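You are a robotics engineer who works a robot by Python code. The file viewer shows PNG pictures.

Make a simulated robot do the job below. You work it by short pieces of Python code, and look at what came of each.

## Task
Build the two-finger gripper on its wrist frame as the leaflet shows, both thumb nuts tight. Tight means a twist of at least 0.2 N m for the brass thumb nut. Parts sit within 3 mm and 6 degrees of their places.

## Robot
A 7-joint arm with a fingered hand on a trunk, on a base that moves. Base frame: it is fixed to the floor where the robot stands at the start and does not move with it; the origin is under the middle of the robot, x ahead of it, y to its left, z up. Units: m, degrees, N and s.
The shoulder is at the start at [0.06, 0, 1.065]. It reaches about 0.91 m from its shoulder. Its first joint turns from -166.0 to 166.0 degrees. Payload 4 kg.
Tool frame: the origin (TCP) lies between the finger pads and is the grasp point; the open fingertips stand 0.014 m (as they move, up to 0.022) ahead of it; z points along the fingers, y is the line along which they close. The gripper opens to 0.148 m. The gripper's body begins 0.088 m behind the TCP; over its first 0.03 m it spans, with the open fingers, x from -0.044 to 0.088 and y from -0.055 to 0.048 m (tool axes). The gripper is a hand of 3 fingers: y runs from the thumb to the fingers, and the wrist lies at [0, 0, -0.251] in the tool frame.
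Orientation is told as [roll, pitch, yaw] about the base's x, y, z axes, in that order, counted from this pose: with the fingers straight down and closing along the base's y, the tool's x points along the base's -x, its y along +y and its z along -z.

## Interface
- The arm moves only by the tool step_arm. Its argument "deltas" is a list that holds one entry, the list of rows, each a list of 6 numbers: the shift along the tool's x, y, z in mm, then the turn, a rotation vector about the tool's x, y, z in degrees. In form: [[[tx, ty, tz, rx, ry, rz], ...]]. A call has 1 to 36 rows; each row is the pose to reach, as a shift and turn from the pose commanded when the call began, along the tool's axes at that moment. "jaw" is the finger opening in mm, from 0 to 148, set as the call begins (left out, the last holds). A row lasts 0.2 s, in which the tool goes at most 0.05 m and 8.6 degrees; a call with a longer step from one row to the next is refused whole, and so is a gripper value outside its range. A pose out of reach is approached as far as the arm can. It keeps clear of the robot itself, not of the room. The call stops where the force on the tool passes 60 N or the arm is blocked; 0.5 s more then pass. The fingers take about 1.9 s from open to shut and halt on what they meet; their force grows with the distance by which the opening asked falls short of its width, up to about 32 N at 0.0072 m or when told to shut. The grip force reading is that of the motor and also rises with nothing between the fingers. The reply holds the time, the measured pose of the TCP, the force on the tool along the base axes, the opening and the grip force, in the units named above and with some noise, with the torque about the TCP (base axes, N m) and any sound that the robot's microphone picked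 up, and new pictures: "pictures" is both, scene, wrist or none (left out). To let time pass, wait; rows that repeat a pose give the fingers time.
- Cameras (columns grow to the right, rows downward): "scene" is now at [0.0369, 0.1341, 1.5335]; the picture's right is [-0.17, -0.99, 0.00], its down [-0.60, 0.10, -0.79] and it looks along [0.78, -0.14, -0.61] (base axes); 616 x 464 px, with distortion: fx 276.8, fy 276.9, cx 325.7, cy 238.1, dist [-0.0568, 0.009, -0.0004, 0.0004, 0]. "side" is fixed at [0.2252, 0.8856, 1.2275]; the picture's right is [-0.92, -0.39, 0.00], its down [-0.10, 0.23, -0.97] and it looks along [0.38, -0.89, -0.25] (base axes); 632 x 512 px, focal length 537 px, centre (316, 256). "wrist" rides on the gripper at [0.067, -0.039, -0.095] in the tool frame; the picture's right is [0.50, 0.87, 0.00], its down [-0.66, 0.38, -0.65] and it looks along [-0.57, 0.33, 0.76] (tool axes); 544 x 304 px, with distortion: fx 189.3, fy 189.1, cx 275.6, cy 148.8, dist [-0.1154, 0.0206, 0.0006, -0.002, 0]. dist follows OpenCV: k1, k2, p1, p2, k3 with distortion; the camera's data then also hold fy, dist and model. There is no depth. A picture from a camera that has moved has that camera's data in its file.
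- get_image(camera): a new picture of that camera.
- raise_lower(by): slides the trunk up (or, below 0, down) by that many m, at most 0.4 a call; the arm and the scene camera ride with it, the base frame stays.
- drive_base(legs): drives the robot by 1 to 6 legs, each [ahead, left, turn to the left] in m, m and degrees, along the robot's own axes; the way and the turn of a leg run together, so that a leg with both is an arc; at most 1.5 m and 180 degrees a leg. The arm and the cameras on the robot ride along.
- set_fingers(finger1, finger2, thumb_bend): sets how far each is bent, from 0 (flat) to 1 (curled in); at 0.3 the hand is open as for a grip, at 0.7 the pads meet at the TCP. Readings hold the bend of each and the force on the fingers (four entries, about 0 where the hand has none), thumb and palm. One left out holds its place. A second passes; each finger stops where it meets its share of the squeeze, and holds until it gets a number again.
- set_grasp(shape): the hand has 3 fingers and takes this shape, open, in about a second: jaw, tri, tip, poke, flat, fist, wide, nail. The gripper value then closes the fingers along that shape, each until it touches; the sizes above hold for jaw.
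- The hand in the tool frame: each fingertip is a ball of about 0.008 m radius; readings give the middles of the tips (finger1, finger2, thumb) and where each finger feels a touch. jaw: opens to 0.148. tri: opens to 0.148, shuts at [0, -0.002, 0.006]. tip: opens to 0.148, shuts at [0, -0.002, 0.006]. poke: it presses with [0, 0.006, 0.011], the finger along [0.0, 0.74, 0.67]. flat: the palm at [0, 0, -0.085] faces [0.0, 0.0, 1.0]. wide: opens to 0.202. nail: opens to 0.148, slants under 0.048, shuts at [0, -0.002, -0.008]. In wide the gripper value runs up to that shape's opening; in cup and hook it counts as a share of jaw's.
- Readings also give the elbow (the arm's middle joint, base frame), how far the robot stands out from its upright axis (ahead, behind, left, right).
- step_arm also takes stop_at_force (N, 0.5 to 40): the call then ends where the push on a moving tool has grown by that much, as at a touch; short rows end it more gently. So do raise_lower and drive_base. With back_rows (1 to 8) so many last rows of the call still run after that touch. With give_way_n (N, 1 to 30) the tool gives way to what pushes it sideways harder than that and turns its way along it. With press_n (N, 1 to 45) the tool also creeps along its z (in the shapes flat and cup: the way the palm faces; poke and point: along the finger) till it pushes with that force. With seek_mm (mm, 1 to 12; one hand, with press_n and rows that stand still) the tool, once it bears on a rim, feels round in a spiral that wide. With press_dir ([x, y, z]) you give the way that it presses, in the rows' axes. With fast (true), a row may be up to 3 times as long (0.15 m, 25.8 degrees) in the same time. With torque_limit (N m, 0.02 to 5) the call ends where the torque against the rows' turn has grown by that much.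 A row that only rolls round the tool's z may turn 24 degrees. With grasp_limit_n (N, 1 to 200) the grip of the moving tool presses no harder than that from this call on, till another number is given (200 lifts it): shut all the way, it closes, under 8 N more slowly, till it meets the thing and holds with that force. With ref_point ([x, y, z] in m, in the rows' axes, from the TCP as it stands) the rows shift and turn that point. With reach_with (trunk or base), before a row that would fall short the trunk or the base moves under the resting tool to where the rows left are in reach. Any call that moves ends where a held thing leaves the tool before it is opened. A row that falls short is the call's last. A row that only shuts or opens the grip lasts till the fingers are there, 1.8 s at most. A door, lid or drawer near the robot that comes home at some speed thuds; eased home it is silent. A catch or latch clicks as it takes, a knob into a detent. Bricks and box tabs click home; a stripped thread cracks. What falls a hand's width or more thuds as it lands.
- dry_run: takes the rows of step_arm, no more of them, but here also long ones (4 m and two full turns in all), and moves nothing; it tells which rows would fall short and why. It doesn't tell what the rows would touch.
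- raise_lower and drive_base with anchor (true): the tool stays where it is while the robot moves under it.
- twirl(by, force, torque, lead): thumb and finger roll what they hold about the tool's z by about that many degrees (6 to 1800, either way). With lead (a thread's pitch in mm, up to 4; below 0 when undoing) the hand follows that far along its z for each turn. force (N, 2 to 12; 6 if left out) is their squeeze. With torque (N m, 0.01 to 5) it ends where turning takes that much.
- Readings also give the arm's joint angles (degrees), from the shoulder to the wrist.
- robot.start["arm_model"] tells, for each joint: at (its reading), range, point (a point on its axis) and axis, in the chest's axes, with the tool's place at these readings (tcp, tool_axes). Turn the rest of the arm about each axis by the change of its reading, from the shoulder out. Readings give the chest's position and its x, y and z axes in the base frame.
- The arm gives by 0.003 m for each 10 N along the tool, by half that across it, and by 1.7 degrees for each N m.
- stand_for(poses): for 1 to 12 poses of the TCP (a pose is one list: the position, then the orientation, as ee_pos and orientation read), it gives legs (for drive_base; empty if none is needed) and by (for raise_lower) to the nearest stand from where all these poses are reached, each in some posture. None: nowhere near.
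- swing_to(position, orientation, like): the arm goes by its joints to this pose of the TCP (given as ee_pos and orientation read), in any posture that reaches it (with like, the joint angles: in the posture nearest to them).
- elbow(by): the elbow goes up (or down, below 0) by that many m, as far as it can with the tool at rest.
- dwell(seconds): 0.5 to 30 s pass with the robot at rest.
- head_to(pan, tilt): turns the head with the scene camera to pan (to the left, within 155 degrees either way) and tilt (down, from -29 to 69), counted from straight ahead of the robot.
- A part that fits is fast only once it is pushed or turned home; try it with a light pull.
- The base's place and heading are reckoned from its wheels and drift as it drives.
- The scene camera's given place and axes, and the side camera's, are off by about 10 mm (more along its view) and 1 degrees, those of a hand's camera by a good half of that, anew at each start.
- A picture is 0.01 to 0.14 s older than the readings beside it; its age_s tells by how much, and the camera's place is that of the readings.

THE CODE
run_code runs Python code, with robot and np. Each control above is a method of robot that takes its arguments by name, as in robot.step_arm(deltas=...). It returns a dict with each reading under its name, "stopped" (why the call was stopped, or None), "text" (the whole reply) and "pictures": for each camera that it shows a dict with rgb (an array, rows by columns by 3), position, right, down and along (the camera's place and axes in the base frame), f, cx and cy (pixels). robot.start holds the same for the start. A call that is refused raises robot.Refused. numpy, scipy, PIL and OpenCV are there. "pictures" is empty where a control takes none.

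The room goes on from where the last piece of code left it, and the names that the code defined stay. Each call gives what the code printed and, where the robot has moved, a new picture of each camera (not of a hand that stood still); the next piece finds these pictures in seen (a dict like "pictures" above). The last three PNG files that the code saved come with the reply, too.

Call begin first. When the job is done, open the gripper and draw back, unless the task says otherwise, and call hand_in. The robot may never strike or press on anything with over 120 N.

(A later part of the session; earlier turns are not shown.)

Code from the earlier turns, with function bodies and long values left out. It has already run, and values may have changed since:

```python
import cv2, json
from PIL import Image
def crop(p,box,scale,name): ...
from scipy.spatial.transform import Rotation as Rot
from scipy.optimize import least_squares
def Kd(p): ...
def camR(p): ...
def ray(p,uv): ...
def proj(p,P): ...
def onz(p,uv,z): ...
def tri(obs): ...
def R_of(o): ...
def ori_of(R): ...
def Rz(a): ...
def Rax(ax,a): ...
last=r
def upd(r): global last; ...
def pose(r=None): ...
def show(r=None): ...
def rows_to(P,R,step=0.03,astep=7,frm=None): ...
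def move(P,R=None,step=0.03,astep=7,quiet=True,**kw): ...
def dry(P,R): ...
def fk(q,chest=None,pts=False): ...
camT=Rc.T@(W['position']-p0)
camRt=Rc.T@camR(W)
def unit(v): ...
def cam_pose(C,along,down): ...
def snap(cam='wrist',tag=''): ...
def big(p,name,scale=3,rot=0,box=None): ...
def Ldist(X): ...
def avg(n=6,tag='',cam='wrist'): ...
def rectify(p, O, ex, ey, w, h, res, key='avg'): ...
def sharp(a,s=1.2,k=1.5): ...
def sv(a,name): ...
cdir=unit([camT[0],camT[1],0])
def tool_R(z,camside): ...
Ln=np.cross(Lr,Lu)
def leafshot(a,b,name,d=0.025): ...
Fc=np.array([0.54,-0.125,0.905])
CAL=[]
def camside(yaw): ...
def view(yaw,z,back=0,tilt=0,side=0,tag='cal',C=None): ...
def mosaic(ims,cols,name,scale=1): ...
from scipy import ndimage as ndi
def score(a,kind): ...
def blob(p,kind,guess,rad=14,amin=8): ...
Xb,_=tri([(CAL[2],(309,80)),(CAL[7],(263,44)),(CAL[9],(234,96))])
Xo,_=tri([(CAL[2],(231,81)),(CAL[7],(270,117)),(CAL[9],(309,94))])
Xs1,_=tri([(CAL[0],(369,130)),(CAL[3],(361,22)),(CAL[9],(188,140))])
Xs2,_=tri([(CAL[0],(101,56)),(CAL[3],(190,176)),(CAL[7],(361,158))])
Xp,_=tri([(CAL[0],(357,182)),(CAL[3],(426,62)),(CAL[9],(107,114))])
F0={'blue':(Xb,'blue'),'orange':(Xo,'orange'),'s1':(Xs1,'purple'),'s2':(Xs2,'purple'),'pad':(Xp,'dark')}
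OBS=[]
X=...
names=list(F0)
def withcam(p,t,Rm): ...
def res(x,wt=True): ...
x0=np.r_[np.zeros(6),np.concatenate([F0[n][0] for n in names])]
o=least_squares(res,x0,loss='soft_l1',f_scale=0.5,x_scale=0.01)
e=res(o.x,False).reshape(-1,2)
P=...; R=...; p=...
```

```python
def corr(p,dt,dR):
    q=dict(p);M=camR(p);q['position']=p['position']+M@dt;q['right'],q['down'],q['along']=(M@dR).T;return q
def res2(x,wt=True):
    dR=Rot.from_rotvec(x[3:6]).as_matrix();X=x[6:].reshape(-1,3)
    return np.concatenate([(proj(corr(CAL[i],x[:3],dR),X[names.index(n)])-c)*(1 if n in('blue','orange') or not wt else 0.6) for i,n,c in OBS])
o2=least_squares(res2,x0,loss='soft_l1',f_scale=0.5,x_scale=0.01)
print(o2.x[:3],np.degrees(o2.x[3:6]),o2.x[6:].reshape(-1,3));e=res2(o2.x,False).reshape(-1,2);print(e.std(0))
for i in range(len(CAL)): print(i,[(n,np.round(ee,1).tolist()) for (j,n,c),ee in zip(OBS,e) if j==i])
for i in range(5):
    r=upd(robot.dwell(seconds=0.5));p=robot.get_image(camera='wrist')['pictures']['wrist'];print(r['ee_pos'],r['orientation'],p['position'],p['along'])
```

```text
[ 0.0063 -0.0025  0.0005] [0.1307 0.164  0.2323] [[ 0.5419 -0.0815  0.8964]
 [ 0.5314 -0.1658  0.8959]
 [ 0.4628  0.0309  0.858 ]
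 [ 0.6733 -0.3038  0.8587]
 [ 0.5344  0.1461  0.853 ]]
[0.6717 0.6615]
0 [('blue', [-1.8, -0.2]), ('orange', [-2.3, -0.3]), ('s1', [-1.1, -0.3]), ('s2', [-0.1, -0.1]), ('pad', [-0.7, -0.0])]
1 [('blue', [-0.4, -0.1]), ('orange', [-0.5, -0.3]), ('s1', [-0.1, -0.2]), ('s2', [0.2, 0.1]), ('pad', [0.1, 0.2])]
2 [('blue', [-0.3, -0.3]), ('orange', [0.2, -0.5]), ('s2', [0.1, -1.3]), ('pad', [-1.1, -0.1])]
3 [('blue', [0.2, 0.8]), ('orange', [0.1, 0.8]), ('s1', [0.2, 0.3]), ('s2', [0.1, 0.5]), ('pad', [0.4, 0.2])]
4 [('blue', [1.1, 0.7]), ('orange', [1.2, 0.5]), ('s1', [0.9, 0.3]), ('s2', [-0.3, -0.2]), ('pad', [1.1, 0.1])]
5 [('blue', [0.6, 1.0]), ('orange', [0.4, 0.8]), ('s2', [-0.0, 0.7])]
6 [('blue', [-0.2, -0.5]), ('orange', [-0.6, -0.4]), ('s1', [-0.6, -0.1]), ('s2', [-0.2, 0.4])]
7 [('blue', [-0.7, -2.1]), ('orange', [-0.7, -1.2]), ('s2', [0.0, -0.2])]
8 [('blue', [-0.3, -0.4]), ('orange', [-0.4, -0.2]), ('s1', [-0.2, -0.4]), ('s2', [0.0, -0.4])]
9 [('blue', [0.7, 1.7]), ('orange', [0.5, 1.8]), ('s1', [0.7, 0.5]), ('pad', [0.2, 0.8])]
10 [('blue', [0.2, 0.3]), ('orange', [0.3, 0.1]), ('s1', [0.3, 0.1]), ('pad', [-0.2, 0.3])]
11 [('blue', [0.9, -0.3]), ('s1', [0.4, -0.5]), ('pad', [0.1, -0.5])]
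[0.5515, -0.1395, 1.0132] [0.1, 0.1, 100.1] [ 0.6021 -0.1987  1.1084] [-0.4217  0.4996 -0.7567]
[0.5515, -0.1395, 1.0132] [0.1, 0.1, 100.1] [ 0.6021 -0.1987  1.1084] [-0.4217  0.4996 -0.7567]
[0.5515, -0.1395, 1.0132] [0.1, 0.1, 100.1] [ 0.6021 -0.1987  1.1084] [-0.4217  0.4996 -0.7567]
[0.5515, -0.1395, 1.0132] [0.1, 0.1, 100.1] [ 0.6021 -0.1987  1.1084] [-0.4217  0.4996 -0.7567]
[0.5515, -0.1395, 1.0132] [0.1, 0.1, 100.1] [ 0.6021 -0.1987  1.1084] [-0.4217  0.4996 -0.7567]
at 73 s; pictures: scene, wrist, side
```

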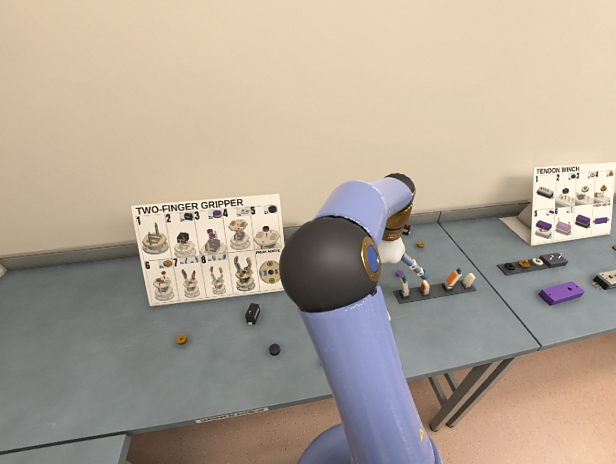

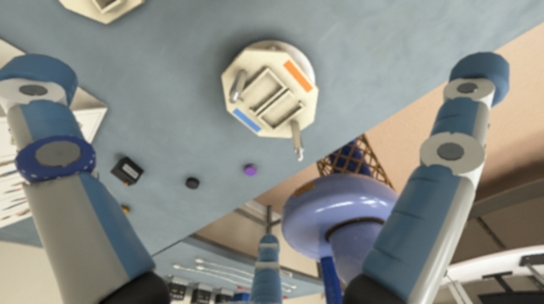

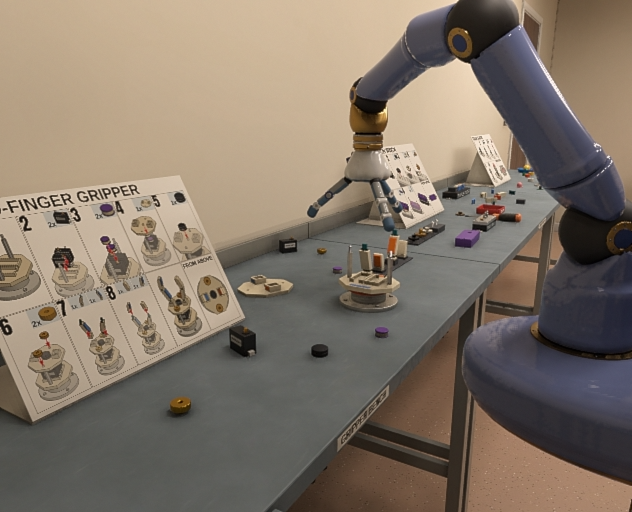

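```python
def blend(p,t,Rm,al,be):
    P,R=p['tcp']
    Rc=camR(p)@camRt.T; Pc=p['position']-Rc@np.array([0.0675,-0.039,-0.0948])
    rv=Rot.from_matrix(Rc@R.T).as_rotvec()
    q=dict(p);q['tcp']=(P+al*(Pc-P),Rot.from_rotvec(be*rv).as_matrix()@R);return withcam(q,t,Rm)
def res3(x,wt=True):
    t=camT+x[:3];Rm=camRt@Rot.from_rotvec(x[3:6]).as_matrix();X=x[6:-2].reshape(-1,3)
    cs=[blend(p,t,Rm,x[-2]*100,x[-1]*100) for p in CAL]
    return np.concatenate([(proj(cs[i],X[names.index(n)])-c)*(1 if n in('blue','orange') or not wt else 0.6) for i,n,c in OBS])
o3=least_squares(res3,np.r_[o.x,0,0],x_scale=0.01)
print(o3.x[:3],np.degrees(o3.x[3:6]),o3.x[6:-2].reshape(-1,3),o3.x[-2:]*100);e=res3(o3.x,False).reshape(-1,2);print(e.std(0))
for i in range(len(CAL)): print(i,[(n,np.round(ee,1).tolist()) for (j,n,c),ee in zip(OBS,e) if j==i])
for p in CAL:
    P,R=p['tcp'];Rc=camR(p)@camRt.T; Pc=p['position']-Rc@np.array([0.0675,-0.039,-0.0948]);Pf,Rf=fk(p['q'])
    print((Pc-P)*1000,(Pf-P)*1000,Rot.from_matrix(Rc@R.T).as_rotvec(degrees=True),Rot.from_matrix(Rf@R.T).as_rotvec(degrees=True))
```

```text
[0.0015 0.0053 0.0061] [ 0.3156 -0.0601  0.649 ] [[ 0.5424 -0.0831  0.8948]
 [ 0.5315 -0.1664  0.8941]
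 [ 0.4652  0.0291  0.8565]
 [ 0.6716 -0.3048  0.8564]
 [ 0.5368  0.1426  0.8513]] [-0.1144  0.275 ]
[0.4062 0.5008]
0 [('blue', [-0.3, 0.0]), ('orange', [-0.8, -0.3]), ('s1', [0.2, 0.0]), ('s2', [0.6, -0.1]), ('pad', [0.3, 0.3])]
1 [('blue', [0.2, 0.1]), ('orange', [0.1, -0.2]), ('s1', [0.3, 0.1]), ('s2', [0.6, 0.1]), ('pad', [0.5, 0.4])]
2 [('blue', [-0.1, -0.0]), ('orange', [-0.1, -0.1]), ('s2', [-0.2, -0.5]), ('pad', [-0.6, -0.1])]
3 [('blue', [-0.1, 0.2]), ('orange', [0.0, 0.4]), ('s1', [-0.2, 0.0]), ('s2', [0.2, 0.2]), ('pad', [-0.2, -0.3])]
4 [('blue', [0.3, 0.4]), ('orange', [0.4, 0.2]), ('s1', [-0.2, 0.2]), ('s2', [-1.2, -0.2]), ('pad', [-0.3, -0.3])]
5 [('blue', [-0.5, 0.9]), ('orange', [-0.3, 0.6]), ('s2', [-0.5, 0.5])]
6 [('blue', [0.0, -0.6]), ('orange', [-0.3, -0.6]), ('s1', [-0.2, -0.2]), ('s2', [0.0, -0.1])]
7 [('blue', [0.5, -1.4]), ('orange', [0.4, -0.8]), ('s2', [0.8, -0.0])]
8 [('blue', [-0.0, -0.0]), ('orange', [-0.0, 0.0]), ('s1', [0.1, -0.2]), ('s2', [0.6, -0.3])]
9 [('blue', [0.1, 1.5]), ('orange', [-0.1, 1.4]), ('s1', [-0.0, 0.4]), ('pad', [-0.3, 0.5])]
10 [('blue', [-0.1, -0.2]), ('orange', [-0.1, -0.6]), ('s1', [-0.1, -0.3]), ('pad', [-0.5, -0.2])]
11 [('blue', [1.0, -0.9]), ('s1', [0.2, -0.4]), ('pad', [-0.4, -0.3])]
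[-0.9713  1.881   0.5527] [-0.252   1.4945  1.062 ] [0.0771 0.0527 0.0559] [0.1253 0.0381 0.0132]
[ 0.0474  0.7238 -0.0638] [-0.917   0.9169  0.6972] [0.1573 0.0318 0.0179] [ 0.1797  0.0325 -0.0276]
[0.317  0.695  1.2311] [-0.7414  0.2073  0.6177] [0.0451 0.0424 0.0321] [-0.0102 -0.0557 -0.0732]
[-0.8552  0.8574 -0.5972] [-0.7986  0.8163  0.8866] [-0.1009  0.1783  0.0651] [-0.175   0.0378  0.1218]
[-0.4832  0.0088 -0.2468] [-0.7922  0.9775  1.0216] [-0.088   0.0444 -0.219 ] [-0.0137  0.0994 -0.1543]
[-0.8946 -0.1347 -0.7018] [-1.4484 -0.918   0.7859] [ 0.0774  0.0952 -0.0422] [-0.0517  0.123  -0.0068]
[-0.1298  0.9925 -0.4981] [-0.9355  1.7195  0.2377] [ 0.1884  0.0208 -0.0267] [ 0.0918 -0.0305  0.0101]
[ 0.4182 -0.2503 -0.2015] [-0.2384  0.9098  1.6372] [-0.0865 -0.0721  0.0098] [-0.0208 -0.0584  0.09  ]
[-0.1703  0.6834  0.5309] [-0.2428  0.6053  1.2427] [0.0319 0.0104 0.0379] [-0.0676 -0.0365  0.0965]
[-0.2476  2.0832 -0.1544] [-1.7927  1.6815 -0.0497] [-0.1563  0.0475 -0.0622] [-0.1084 -0.0047 -0.011 ]
[ 0.5986  2.0529 -0.96  ] [-0.0991  1.561  -0.5607] [ 0.0377  0.0845 -0.1092] [ 0.0069  0.0593 -0.0019]
[0.2454 0.2645 0.48  ] [-0.3831 -0.3825  0.9123] [ 0.0737 -0.0537 -0.0224] [ 0.0537 -0.0526 -0.0497]
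at 73 s; pictures: none, as the robot has not moved
```

```python
def shifted(p,d):
    q=dict(p);P,R=p['tcp'];q['tcp']=(P+d[:3],Rot.from_rotvec(d[3:]).as_matrix()@R);return q
nC=len(CAL)
def res4(x):
    t=camT+x[:3];Rm=camRt@Rot.from_rotvec(x[3:6]).as_matrix();X=x[6:21].reshape(-1,3);dd=x[21:].reshape(-1,6)
    cs=[withcam(shifted(p,d),t,Rm) for p,d in zip(CAL,dd)]
    e=np.concatenate([(proj(cs[i],X[names.index(n)])-c)/(0.15 if n in('blue','orange') else 0.3) for i,n,c in OBS])
    return np.r_[e,(dd[:,:3]/0.0008).ravel(),(dd[:,3:]/np.radians(0.1)).ravel()]
o4=least_squares(res4,np.r_[o.x,np.zeros(6*nC)],x_scale=0.001)
cov=np.linalg.inv(o4.jac.T@o4.jac);sd=np.sqrt(np.diag(cov))
print(o4.x[:3],np.degrees(o4.x[3:6]),o4.x[6:21].reshape(-1,3),sd[:3],np.degrees(sd[3:6]),o4.cost)
dd=o4.x[21:].reshape(-1,6);print(np.c_[dd[:,:3]*1000,np.degrees(dd[:,3:])])
CT=camT+o4.x[:3];CR=camRt@Rot.from_rotvec(o4.x[3:6]).as_matrix()
CC=[withcam(shifted(p,d),CT,CR) for p,d in zip(CAL,dd)]
XB,XO=o4.x[6:9],o4.x[9:12]
FO=(XB+XO)/2;fy=unit(np.r_[(XB-XO)[:2],0]);fx=np.cross(fy,[0,0,1]);print(FO,fx,np.degrees(np.arctan2(fx[1],fx[0])))
def topview(p,C,z,ex,half=0.065,res=0.00025,grid=0.01,s=True):
    # picture: up = ex, left = ey
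    ey=np.cross([0,0,1],ex);O=np.array([C[0],C[1],z])+half*ex+half*ey
    im=rectify(p,O,-ey,-ex,2*half+1e-9,2*half+1e-9,res)
    if s: im=sharp(im,0.0009/res,1.0)
    im=np.clip(im,0,255).astype(np.uint8).copy()
    if grid:
        n=int(half/grid)
        for i in range(-n,n+1):
            for j in range(-n,n+1):
                c=(int(round((half+i*grid)/res)),int(round((half+j*grid)/res)))
                cv2.circle(im,c,2 if (i or j) else 4,(255,0,0) if (i==0 or j==0) else (0,160,0),-1)
    return im
mosaic([topview(CC[i],FO,FO[2]+0.006,fx) for i in (0,2,3,7,9,11)],3,'a.png')
```

```text
[0.0021 0.0043 0.0067] [0.0952 0.1406 0.3908] [[ 0.5421 -0.0829  0.8945]
 [ 0.5316 -0.1663  0.8942]
 [ 0.4643  0.0286  0.8568]
 [ 0.6726 -0.3036  0.857 ]
 [ 0.5352  0.1416  0.8522]] [0.0008 0.0007 0.0026] [0.1029 0.1654 0.2099] 42.173186271197366
[[ 0.6255 -0.6338 -0.037   0.1137  0.0584  0.1191]
 [ 0.1492  0.0307 -0.2663  0.081  -0.0058  0.0707]
 [ 0.185   0.0218 -0.3964 -0.006   0.036  -0.0269]
 [ 0.2587 -0.0702 -0.2281 -0.0362  0.0173  0.1426]
 [ 0.4161  0.4108 -0.1836 -0.0923  0.0129 -0.1431]
 [ 0.0698 -0.8843  0.2728 -0.0258  0.0032 -0.0258]
 [-0.3868  0.9373 -0.6     0.0353  0.0168 -0.0054]
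 [ 0.6619  1.1719  0.7189 -0.0207 -0.0658  0.0138]
 [-0.1127  0.1745  0.485  -0.0197 -0.0534  0.049 ]
 [-1.7196  0.0352  0.6252 -0.0414  0.0006 -0.1259]
 [ 0.2374  0.2482 -0.1262  0.0399 -0.0249  0.0135]
 [-0.3845 -1.442  -0.2642 -0.0044 -0.0092 -0.0942]]
[ 0.5368 -0.1246  0.8944] [ 0.9922 -0.1245  0.    ] -7.150011456711331
at 73 s; pictures: a.png
```

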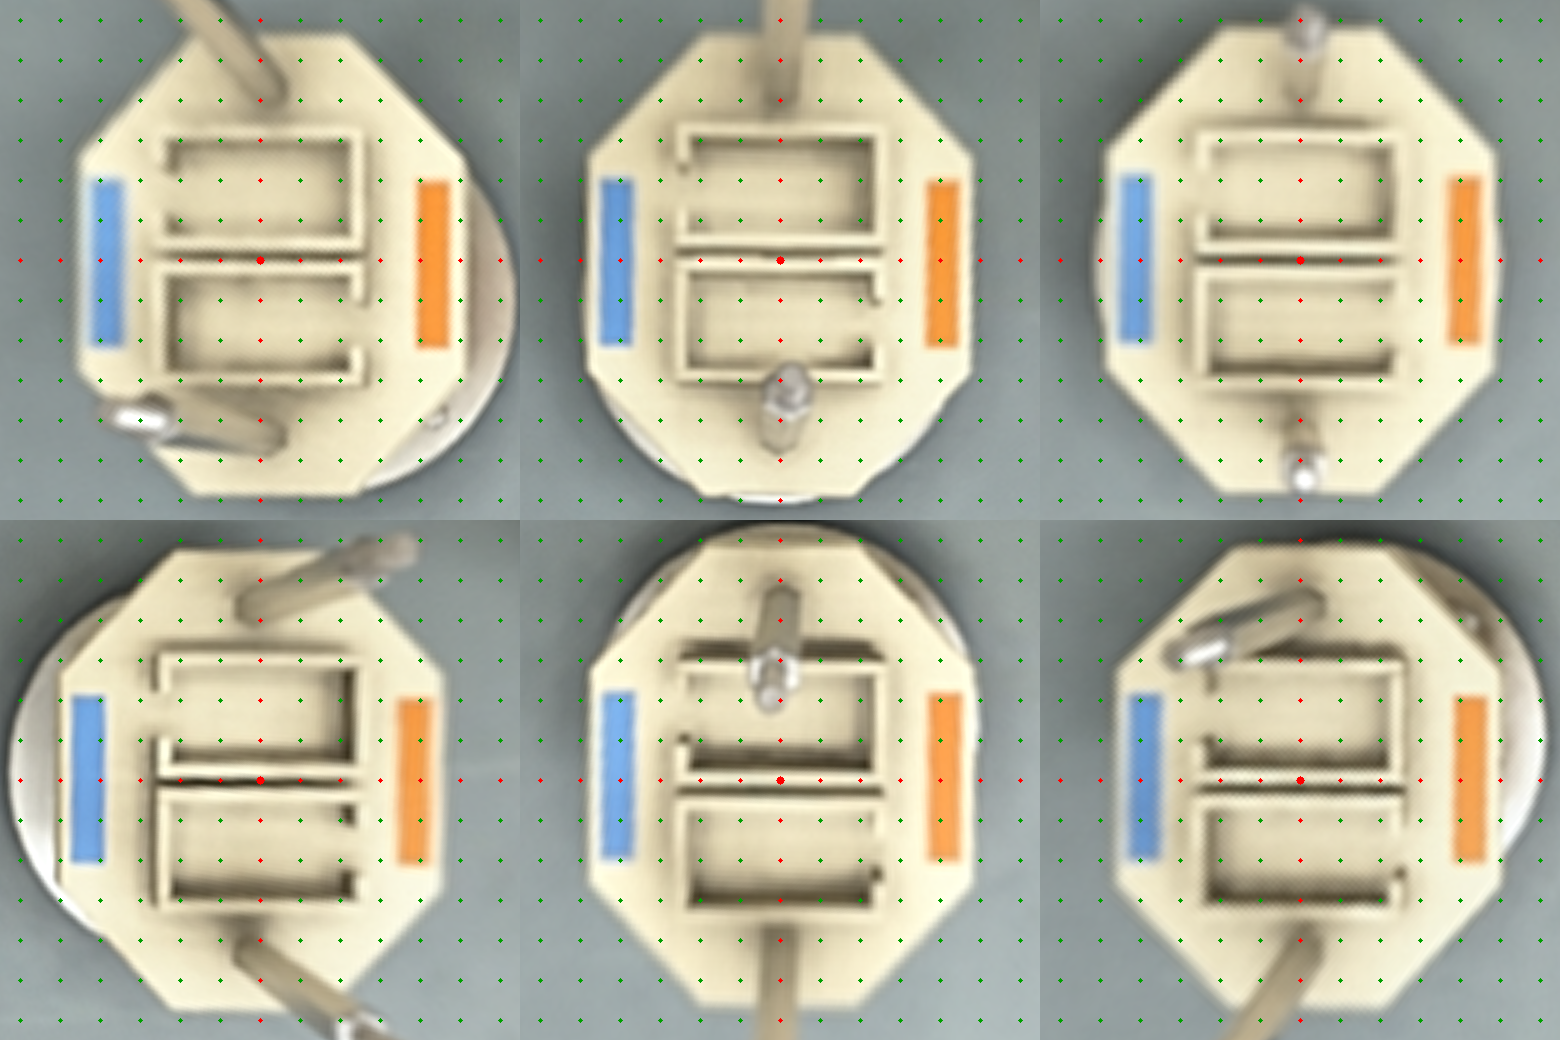

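```python
move([0.5,0.0,1.08],R_of([0,0,-200]))
move([0.45,0.2,1.08],R_of([0,0,-100]))
print(dry([0.38,0.52,1.08],[0,0,-23]))
move([0.38,0.52,1.08],[0,0,-23],quiet=False)
ims=[];wr=[]
def sidecrop(X,half=60,scale=3,cam='side',n=3):
    p=avg(n,cam=cam);u,v=proj(p,X)
    a=cv2.getRectSubPix(p['avg'].astype(np.float32),(2*half,2*half),(float(u),float(v)))
    return cv2.resize(a,None,fx=scale,fy=scale,interpolation=cv2.INTER_CUBIC)
for sh in ['jaw','tip','nail']:
    upd(robot.set_grasp(shape=sh))
    for j in [45,20,0]:
        r=upd(robot.step_arm(deltas=[[[0]*6]],jaw=j)); r=upd(robot.dwell(seconds=0.5))
        print(sh,j,r['grip_width'],r['grip_force'],r['bend'],r['fingertips'])
        ims.append(sidecrop(pose()[0]+[0,0,0.03],half=70,scale=2.5)); p=avg(2,'fing');p['tips']=r['fingertips'];wr.append(p)
mosaic(ims,3,'a.png');mosaic([p['avg'] for p in wr],3,'b.png')
```

```text
every row is in reach
fingertips at the last pose, as now bent (base frame): [[0.314, 0.611, 1.097], [0.494, 0.534, 1.097], [0.338, 0.418, 1.097]]
t 81.7 pos [0.3823, 0.5218, 1.0808] ori [0.1, 0.2, -23.2] F [0.1, 0.1, 0.0] M [-0.01, -0.01, -0.01] w 0.1798 gf 0.1 stop None
   >> joints allow a turn about the tool's z of: [200.0, -180.0]
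jaw 45 0.0443 0.1 [0.58, 0.58, 0.58] [[0.0257, 0.0148, 0.006], [-0.0261, 0.0152, 0.0064], [0.0003, -0.0301, 0.0063]]
jaw 20 0.0198 0.0 [0.65, 0.65, 0.65] [[0.0145, 0.0092, 0.0061], [-0.0156, 0.0089, 0.0056], [0.0003, -0.0172, 0.0055]]
jaw 0 0.0 32.1 [0.71, 0.71, 0.7] [[0.0048, 0.004, 0.0056], [-0.0049, 0.0041, 0.006], [-0.0005, -0.0038, 0.0061]]
tip 45 0.0449 0.1 [0.58, 0.58, 0.58] [[0.0257, 0.015, 0.0066], [-0.0252, 0.0154, 0.0066], [0.0002, -0.03, 0.0064]]
tip 20 0.0193 0.0 [0.65, 0.65, 0.65] [[0.0157, 0.0097, 0.0059], [-0.0147, 0.0092, 0.0055], [0.0002, -0.0176, 0.0055]]
tip 0 0.0001 32.5 [0.71, 0.71, 0.7] [[0.0053, 0.0034, 0.0056], [-0.0053, 0.0035, 0.0044], [0.0001, -0.0038, 0.005]]
nail 45 0.0465 0.0 [0.62, 0.62, 0.5] [[0.0261, 0.0147, -0.0089], [-0.0259, 0.0147, -0.008], [-0.0005, -0.0301, -0.0088]]
nail 20 0.0202 0.0 [0.7, 0.7, 0.58] [[0.015, 0.0093, -0.0084], [-0.0159, 0.0088, -0.0075], [-0.0004, -0.0178, -0.0075]]
nail 0 0.0002 31.5 [0.75, 0.75, 0.84] [[0.0063, 0.0029, -0.008], [-0.0052, 0.0027, -0.0081], [0.0, -0.0059, -0.0088]]
at 105 s; pictures: scene, wrist, side, a.png, b.png
```

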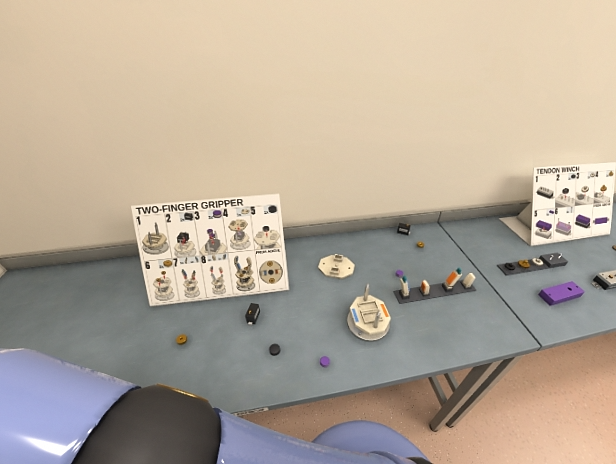

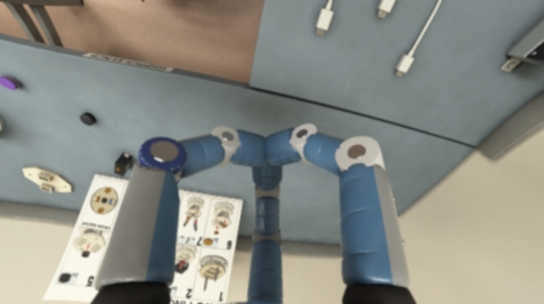

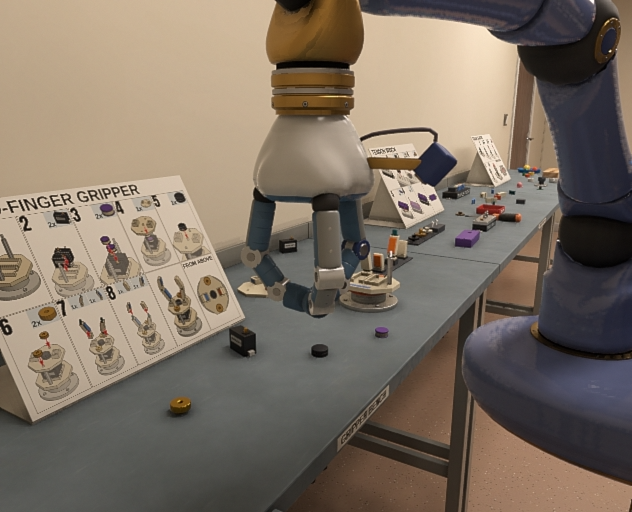

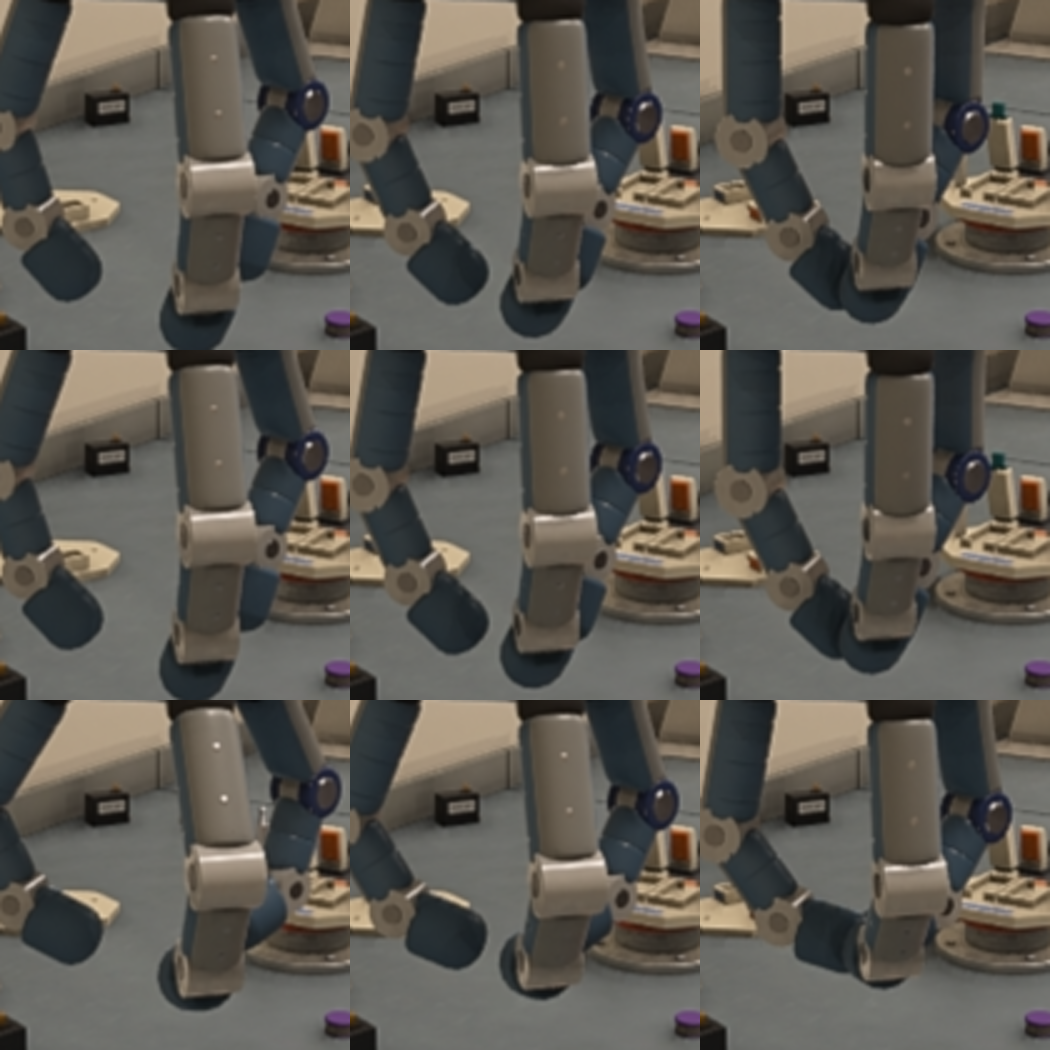

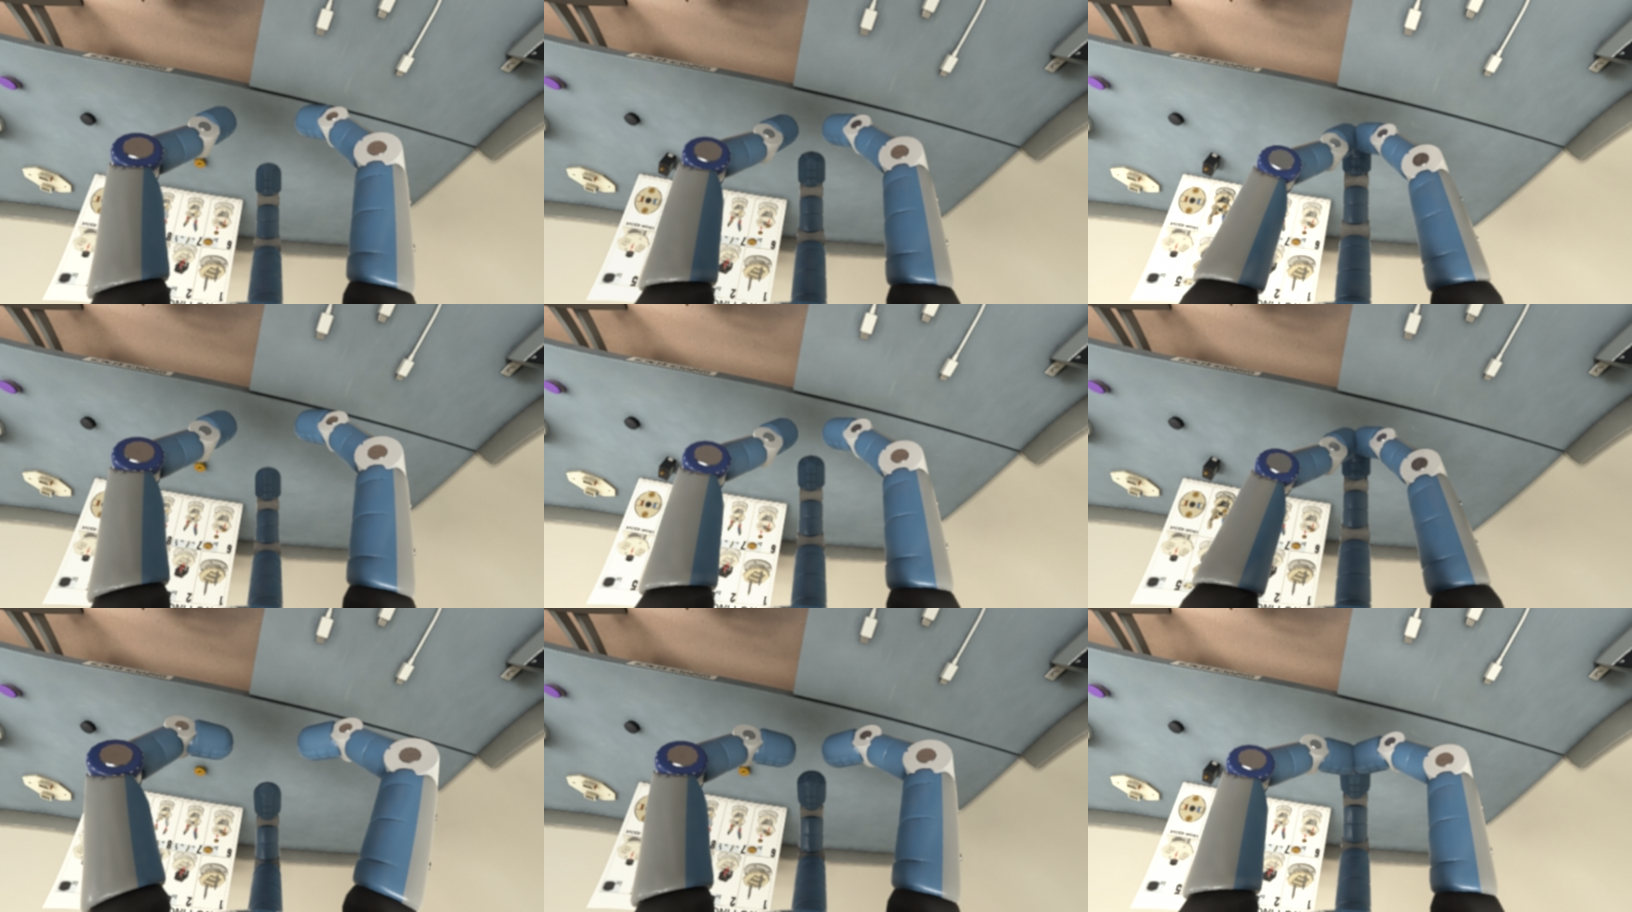

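```python
upd(robot.set_grasp(shape='jaw'))
def jaw(w,n=1,**kw):
    r=upd(robot.step_arm(deltas=[[[0]*6]*n],jaw=w,**kw)); return r
def fine(P,R=None,tol=0.0004,it=3,**kw):
    if R is None: R=pose()[1]
    R=np.array(R,float)
    if R.shape==(3,): R=R_of(R)
    for i in range(it):
        r=move(P,R,**kw)
        if r['stopped']: return r
        p,Rn=pose()
        if np.linalg.norm(p-P)<tol and Rot.from_matrix(Rn.T@R).magnitude()<np.radians(0.3): break
    return r
def rel(d,n=1,hold=0,**kw):
    # base-frame shift d in n rows
    _,R=pose();t=R.T@np.array(d,float)*1000
    rows=[list(t*(i+1)/n)+[0,0,0] for i in range(n)]+[list(t)+[0,0,0]]*hold
    return upd(robot.step_arm(deltas=[rows],**kw))
def force(t=0.5):
    r=upd(robot.dwell(seconds=t));return np.array(r['mean force'])
def touch(dist=0.018,f=2,per=0.0005,**kw):
    n=min(36,int(np.ceil(dist/per)))
    r=rel([0,0,-dist],n,stop_at_force=f,**kw);return r
jaw(60)
move([0.48,0.2,1.05],[0,0,-7.15])
T=FO+0.08*fy
fine([T[0],T[1],0.95],[0,0,-7.15]);fine([T[0],T[1],0.920],[0,0,-7.15]);show()
r=touch(0.018,2);show();print(force(),last['ee_pos'],last['fingertips'],last['finger forces'])
print(last['text'])
for i in range(3):
    rel([0,0,0.0005]);print(force(),last['ee_pos'],last['fingertips'][2],last['finger forces'])
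p=avg(4,'touch')
```

```text
t 116.1 pos [0.5447, -0.0445, 0.9205] ori [0.0, 0.0, -7.2] F [0.2, -0.4, -0.3] M [0.0, 0.01, 0.04] w 0.0614 gf 0.0 stop None
   >> joints allow a turn about the tool's z of: [320.0, -80.0]
t 119.9 pos [0.5447, -0.0442, 0.9141] ori [-0.1, 0.0, -7.1] F [0.7, -0.3, 2.9] M [-0.1, 0.0, 0.0] w 0.0597 gf 0.0 stop stopped in row 16: the force on the tool changed by as much as was asked; the commanded pose now lies on the row's line, as far along as the tool got
   >> touch: [-, -, [0.0001, -0.0418, 0.0148]]
   >> joints allow a turn about the tool's z of: [320.0, -130.0]
   >> stopped in row 16: the force on the tool changed by as much as was asked; the commanded pose now lies on the row's line, as far along as the tool got
[-0.04  0.52  2.75] [0.5448, -0.044, 0.914] [[0.033, 0.0186, 0.0066], [-0.0333, 0.0189, 0.0052], [-0.0002, -0.0382, 0.0065]] [0.1, 0.0, 0.0, 0.0, 2.1, 0.0]
time_s: 120.4
ee_pos: [0.5448, -0.044, 0.914]
orientation: [0.0, 0.0, -7.1]
ft_force: [-0.5, 0.1, 1.6]
mean force: [-0.04, 0.52, 2.75]
moment: [-0.07, -0.01, 0.03]
grip_width: 0.06
grip_force: 0.0
shape: jaw
bend: [0.54, 0.54, 0.54]
finger forces: [0.1, 0.0, 0.0, 0.0, 2.1, 0.0]
fingertips: [[0.033, 0.0186, 0.0066], [-0.0333, 0.0189, 0.0052], [-0.0002, -0.0382, 0.0065]]
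touch: [-, -, [0.0005, -0.0414, 0.015]]
joint angles: [-31.3, 25.1, -37.3, 114.1, 20.3, 47.3, -109.2]
elbow: [0.308, 0.0621, 1.3575]
trunk travel left (down, up): [-0.5, 0.09]
robot x, y, heading: [0.0822, 0.0248, -9.0]
stands out: [0.536, 0.353, 0.324, 0.285]
chest position: [0.0812, 0.0279, 1.0648]
chest axes: [[0.9875, -0.1574, 0.0001], [0.1574, 0.9875, -0.0001], [0.0, 0.0001, 1.0]]
head pan, tilt: [-9.9, 37.7]
[0.34 0.07 1.07] [0.5448, -0.0439, 0.9141] [-0.0002, -0.0382, 0.0065] [0.1, 0.1, 0.0, 0.0, 1.1, 0.0]
[-0.03  0.26 -0.04] [0.5443, -0.045, 0.9136] [-0.0002, -0.0382, 0.0065] [0.0, 0.1, 0.1, 0.0, 0.1, 0.0]
[0.06 0.15 0.36] [0.5463, -0.0444, 0.9147] [-0.0002, -0.0382, 0.0065] [0.1, 0.0, 0.0, 0.0, 0.0, 0.0]
at 123 s; pictures: scene, wrist, side
```

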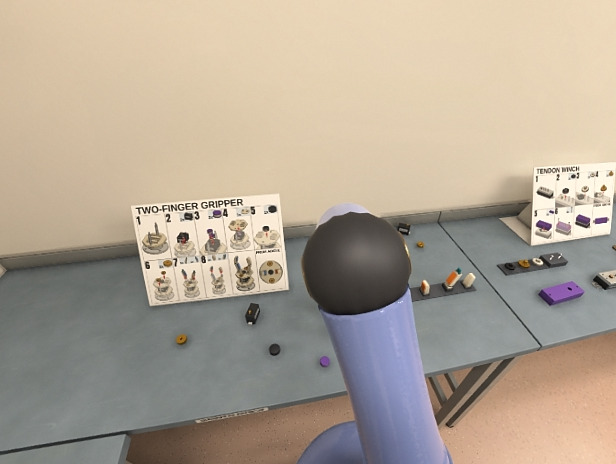

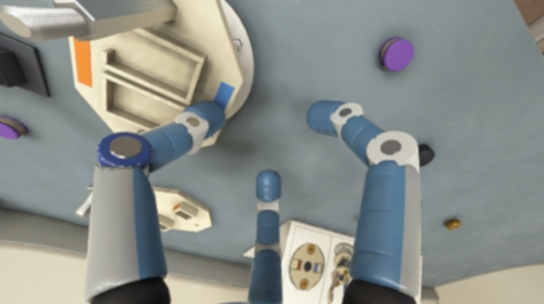

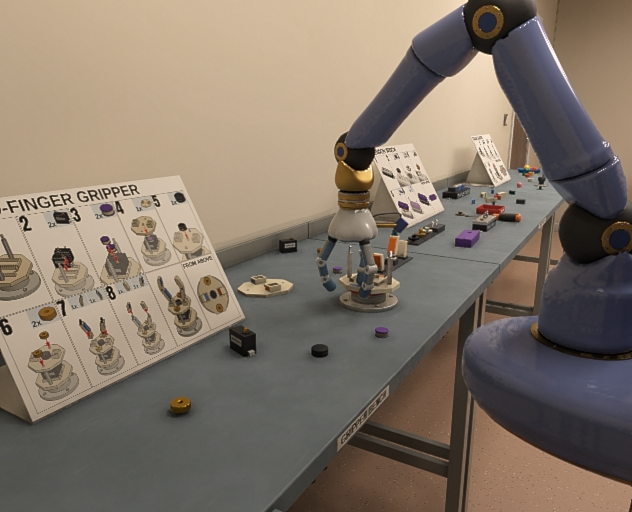

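```python
rel([0,0,0.02],2)
move([0.58,0.04,0.935],[0,0,-7])
fine([0.58,0.04,0.878],[0,0,-7]);show()
r=touch(0.018,3);show();print(force(),last['ee_pos'],last['fingertips'],last['finger forces'],last.get('touch'))
ptab=avg(4,'touchtable')
move([0.58,0.04,0.95],[0,0,-7])
def label_obs(p,X,kind):
    res_=0.0005;half=0.03
    ey=np.cross([0,0,1],fx);O=X+half*fx+half*ey
    im=rectify(p,O,-ey,-fx,2*half+1e-9,2*half+1e-9,res_)
    a=im.astype(float);sc=(a[...,2]-a[...,0]) if kind=='blue' else (a[...,0]-a[...,2])
    c=int(half/res_);pk=np.median(sc[c-20:c+20,c-2:c+3]);bg=-35 if kind=='blue' else 35
    lab,n=ndi.label(sc>(pk+bg)/2+ (0.1*(pk-bg)));m=lab==lab[c,c]
    yy,xx=np.nonzero(m)
    return O-xx.mean()*res_*ey-yy.mean()*res_*fx, m.sum()*res_**2*1e6
for i,p in enumerate(CC):
    print(i,[(np.round((X-X0)*1000,2),round(ar)) for X0,k in((XB,'blue'),(XO,'orange')) for X,ar in [label_obs(p,X0,k)]])
```

```text
t 127.1 pos [0.5808, 0.0396, 0.8767] ori [-0.4, -0.1, -7.2] F [-0.7, 0.2, 0.2] M [0.03, -0.01, 0.01] w 0.0602 gf 0.0 stop None
   >> joints allow a turn about the tool's z of: [300.0, -140.0]
t 132.9 pos [0.5807, 0.0383, 0.8654] ori [-0.2, -0.2, -7.1] F [-0.1, -0.4, 1.1] M [0.02, -0.04, -0.03] w 0.0604 gf 0.0 stop stopped in row 26: the force on the tool changed by as much as was asked; the commanded pose now lies on the row's line, as far along as the tool got
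   >> touch: [[0.0324, 0.0195, 0.0154], [-0.0318, 0.0197, 0.015], -]
   >> joints allow a turn about the tool's z of: [300.0, -140.0]
   >> stopped in row 26: the force on the tool changed by as much as was asked; the commanded pose now lies on the row's line, as far along as the tool got
[-0.47 -0.13  2.25] [0.5805, 0.0381, 0.8661] [[0.033, 0.0186, 0.0066], [-0.0333, 0.0189, 0.0052], [-0.0002, -0.0382, 0.0065]] [1.8, 0.9, 0.0, 0.0, 0.0, 0.0] [[0.0333, 0.0193, 0.0149], [-0.0324, 0.0203, 0.0157], None]
0 [(array([ 1.05, -0.05,  0.  ]), 312), (array([ 0.74, -0.07,  0.  ]), 309)]
1 [(array([1.03, 0.3 , 0.  ]), 335), (array([0.6 , 0.05, 0.  ]), 291)]
2 [(array([ 1.27, -0.2 ,  0.  ]), 302), (array([ 1.35, -0.13,  0.  ]), 304)]
3 [(array([ 0.51, -0.05,  0.  ]), 302), (array([ 0.39, -0.09,  0.  ]), 293)]
4 [(array([ 1.42, -0.25,  0.  ]), 285), (array([ 1.1 , -0.51,  0.  ]), 296)]
5 [(array([ 1.03, -0.12,  0.  ]), 311), (array([ 0.61, -0.08,  0.  ]), 301)]
6 [(array([-0.27, -0.04,  0.  ]), 306), (array([-0.28, -0.28,  0.  ]), 307)]
7 [(array([-0.15, -0.06,  0.  ]), 319), (array([-0.02, -0.06,  0.  ]), 301)]
8 [(array([-0.3 ,  0.12,  0.  ]), 298), (array([-0.26, -0.04,  0.  ]), 301)]
9 [(array([-1.21,  0.21,  0.  ]), 302), (array([-1.53,  0.21,  0.  ]), 306)]
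10 [(array([-0.94,  0.18,  0.  ]), 293), (array([-1.21,  0.12,  0.  ]), 280)]
11 [(array([-0.88,  0.42,  0.  ]), 306), (array([-1.31,  0.73,  0.  ]), 302)]
at 134 s; pictures: scene, wrist, side
```

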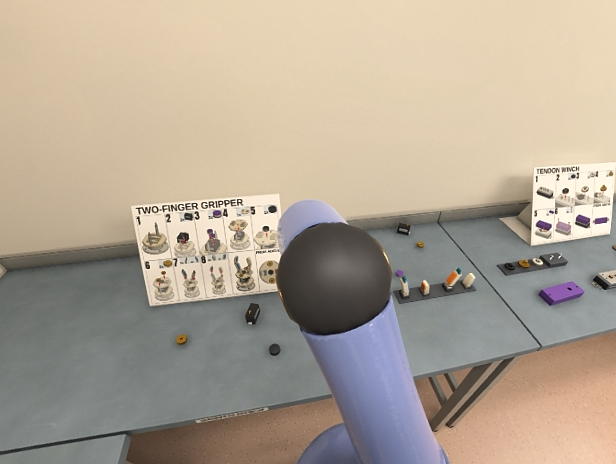

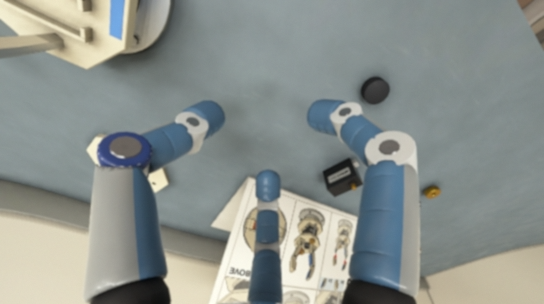

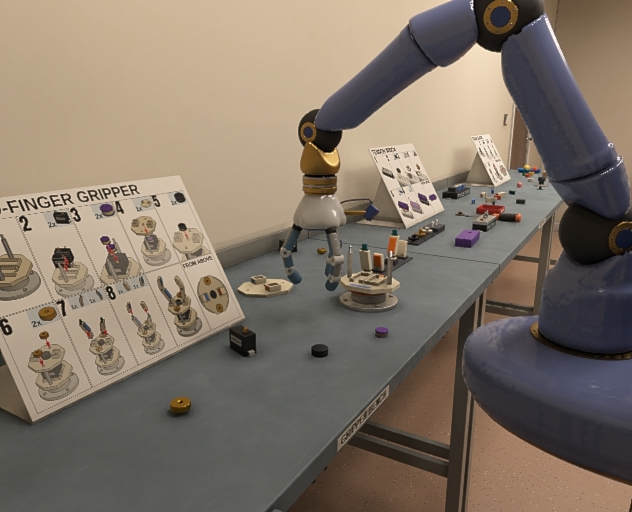

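```python
ZT=0.8505
def disc_obs(p,X,kind='purple',half=0.02,res_=0.0004):
    O=X+np.array([half,half,0]);im=rectify(p,O,np.array([0,-1,0.]),np.array([-1,0,0.]),2*half+1e-9,2*half+1e-9,res_)
    a=im.astype(float);sc=(a[...,0]+a[...,2])/2-a[...,1]
    c=int(half/res_);pk=np.median(sc[c-5:c+5,c-5:c+5])
    lab,n=ndi.label(sc>pk*0.55);m=lab==lab[c,c]
    yy,xx=np.nonzero(m)
    return O+np.array([-yy.mean()*res_,-xx.mean()*res_,0]),2*np.sqrt(m.sum()/np.pi)*res_
X4=o4.x[6:21].reshape(-1,3)
OBS2=[]
for i,n,c in OBS:
    p=CC[i];X0=X4[names.index(n)]
    if n in('blue','orange'): X,_=label_obs(p,X0,n)
    elif n in('s1','s2'): X,dm=disc_obs(p,X0)
    else: OBS2.append((i,n,c));continue
    OBS2.append((i,n,proj(p,X)))
OBS2.append((11,'orange',proj(CC[11],label_obs(CC[11],XO,'orange')[0])))
def res5(x):
    t=camT+x[:3];Rm=camRt@Rot.from_rotvec(x[3:6]).as_matrix();X=x[6:21].reshape(-1,3);dd=x[21:].reshape(-1,6)
    cs=[withcam(shifted(p,d),t,Rm) for p,d in zip(CAL,dd)]
    e=np.concatenate([(proj(cs[i],X[names.index(n)])-c)/(0.15 if n in('blue','orange') else 0.3) for i,n,c in OBS2])
    return np.r_[e,(dd[:,:3]/0.0008).ravel(),(dd[:,3:]/np.radians(0.1)).ravel(),((X[0,2]+X[1,2])/2-0.899)/0.0007,(X[0,2]-X[1,2])/0.0002]
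o5=least_squares(res5,o4.x,x_scale=0.001)
cov=np.linalg.inv(o5.jac.T@o5.jac);sd=np.sqrt(np.diag(cov))
print(o5.x[:3],np.degrees(o5.x[3:6]),o5.x[6:21].reshape(-1,3),sd[:3],np.degrees(sd[3:6]),o5.cost)
dd=o5.x[21:].reshape(-1,6);print(np.c_[dd[:,:3]*1000,np.degrees(dd[:,3:])])
CT=camT+o5.x[:3];CR=camRt@Rot.from_rotvec(o5.x[3:6]).as_matrix();print(CT)
CC=[withcam(shifted(p,d),CT,CR) for p,d in zip(CAL,dd)]
XB,XO=o5.x[6:9],o5.x[9:12]
FO=(XB+XO)/2;fy=unit(np.r_[(XB-XO)[:2],0]);fx=np.cross(fy,[0,0,1]);print(FO,fx,np.degrees(np.arctan2(fx[1],fx[0])),np.linalg.norm(XB-XO))
mosaic([topview(CC[i],FO,FO[2]+0.008,fx) for i in (0,2,3,7,9,11)],3,'a.png')
ims=[]
for p in wr[:3]:
    q=withcam(p,CT,CR);P,R=p['tcp'];a=cv2.resize(p['avg'].astype(np.float32),None,fx=5,fy=5,interpolation=cv2.INTER_CUBIC)
    for t in p['tips']:
        X=P+R@np.array(t);uv=proj(q,X);rr=0.008/np.linalg.norm(X-q['position'])*189
        cv2.circle(a,tuple(int(v) for v in (uv+0.5)*5),int(rr*5),(255,0,0),1)
    ims.append(a[450:1050,950:1750])
mosaic(ims,2,'b.png')
```

```text
[0.0034 0.0037 0.0012] [0.1143 0.1685 0.2499] [[ 0.542  -0.0826  0.8987]
 [ 0.5316 -0.1665  0.8986]
 [ 0.4628  0.0298  0.8608]
 [ 0.6732 -0.3047  0.8618]
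 [ 0.5344  0.145   0.8541]] [0.0008 0.0007 0.0017] [0.1009 0.1641 0.2079] 25.90259410741073
[[ 0.2955  0.2714 -0.0412  0.0521  0.0312  0.0691]
 [ 0.1274  0.4414 -0.2035  0.0692  0.0029  0.0649]
 [-0.1302 -0.0141 -0.5477  0.0025 -0.006  -0.088 ]
 [-0.6432  0.0253 -0.2168 -0.0105  0.0415  0.1006]
 [ 0.3888  0.3552  0.2528 -0.0652 -0.0027 -0.1115]
 [-0.3626 -1.5147  0.316  -0.0512  0.0159  0.0389]
 [-0.106   0.5986 -0.1524  0.0408  0.0059 -0.0355]
 [ 0.5865  0.2289  0.7244 -0.0328 -0.0461 -0.0257]
 [ 0.5667  0.3151  0.1834  0.0105 -0.0424  0.0167]
 [-1.3896  0.1064  0.3125 -0.0551  0.0226 -0.0288]
 [ 0.4624  0.468  -0.0885  0.0397 -0.026  -0.008 ]
 [ 0.2044 -1.2814 -0.0215 -0.0207 -0.0113  0.0001]]
[ 0.0721 -0.0347 -0.0941]
[ 0.5368 -0.1246  0.8986] [ 0.9923 -0.1241  0.    ] -7.128882883005345 0.08455365872213173
at 134 s; pictures: a.png, b.png
```

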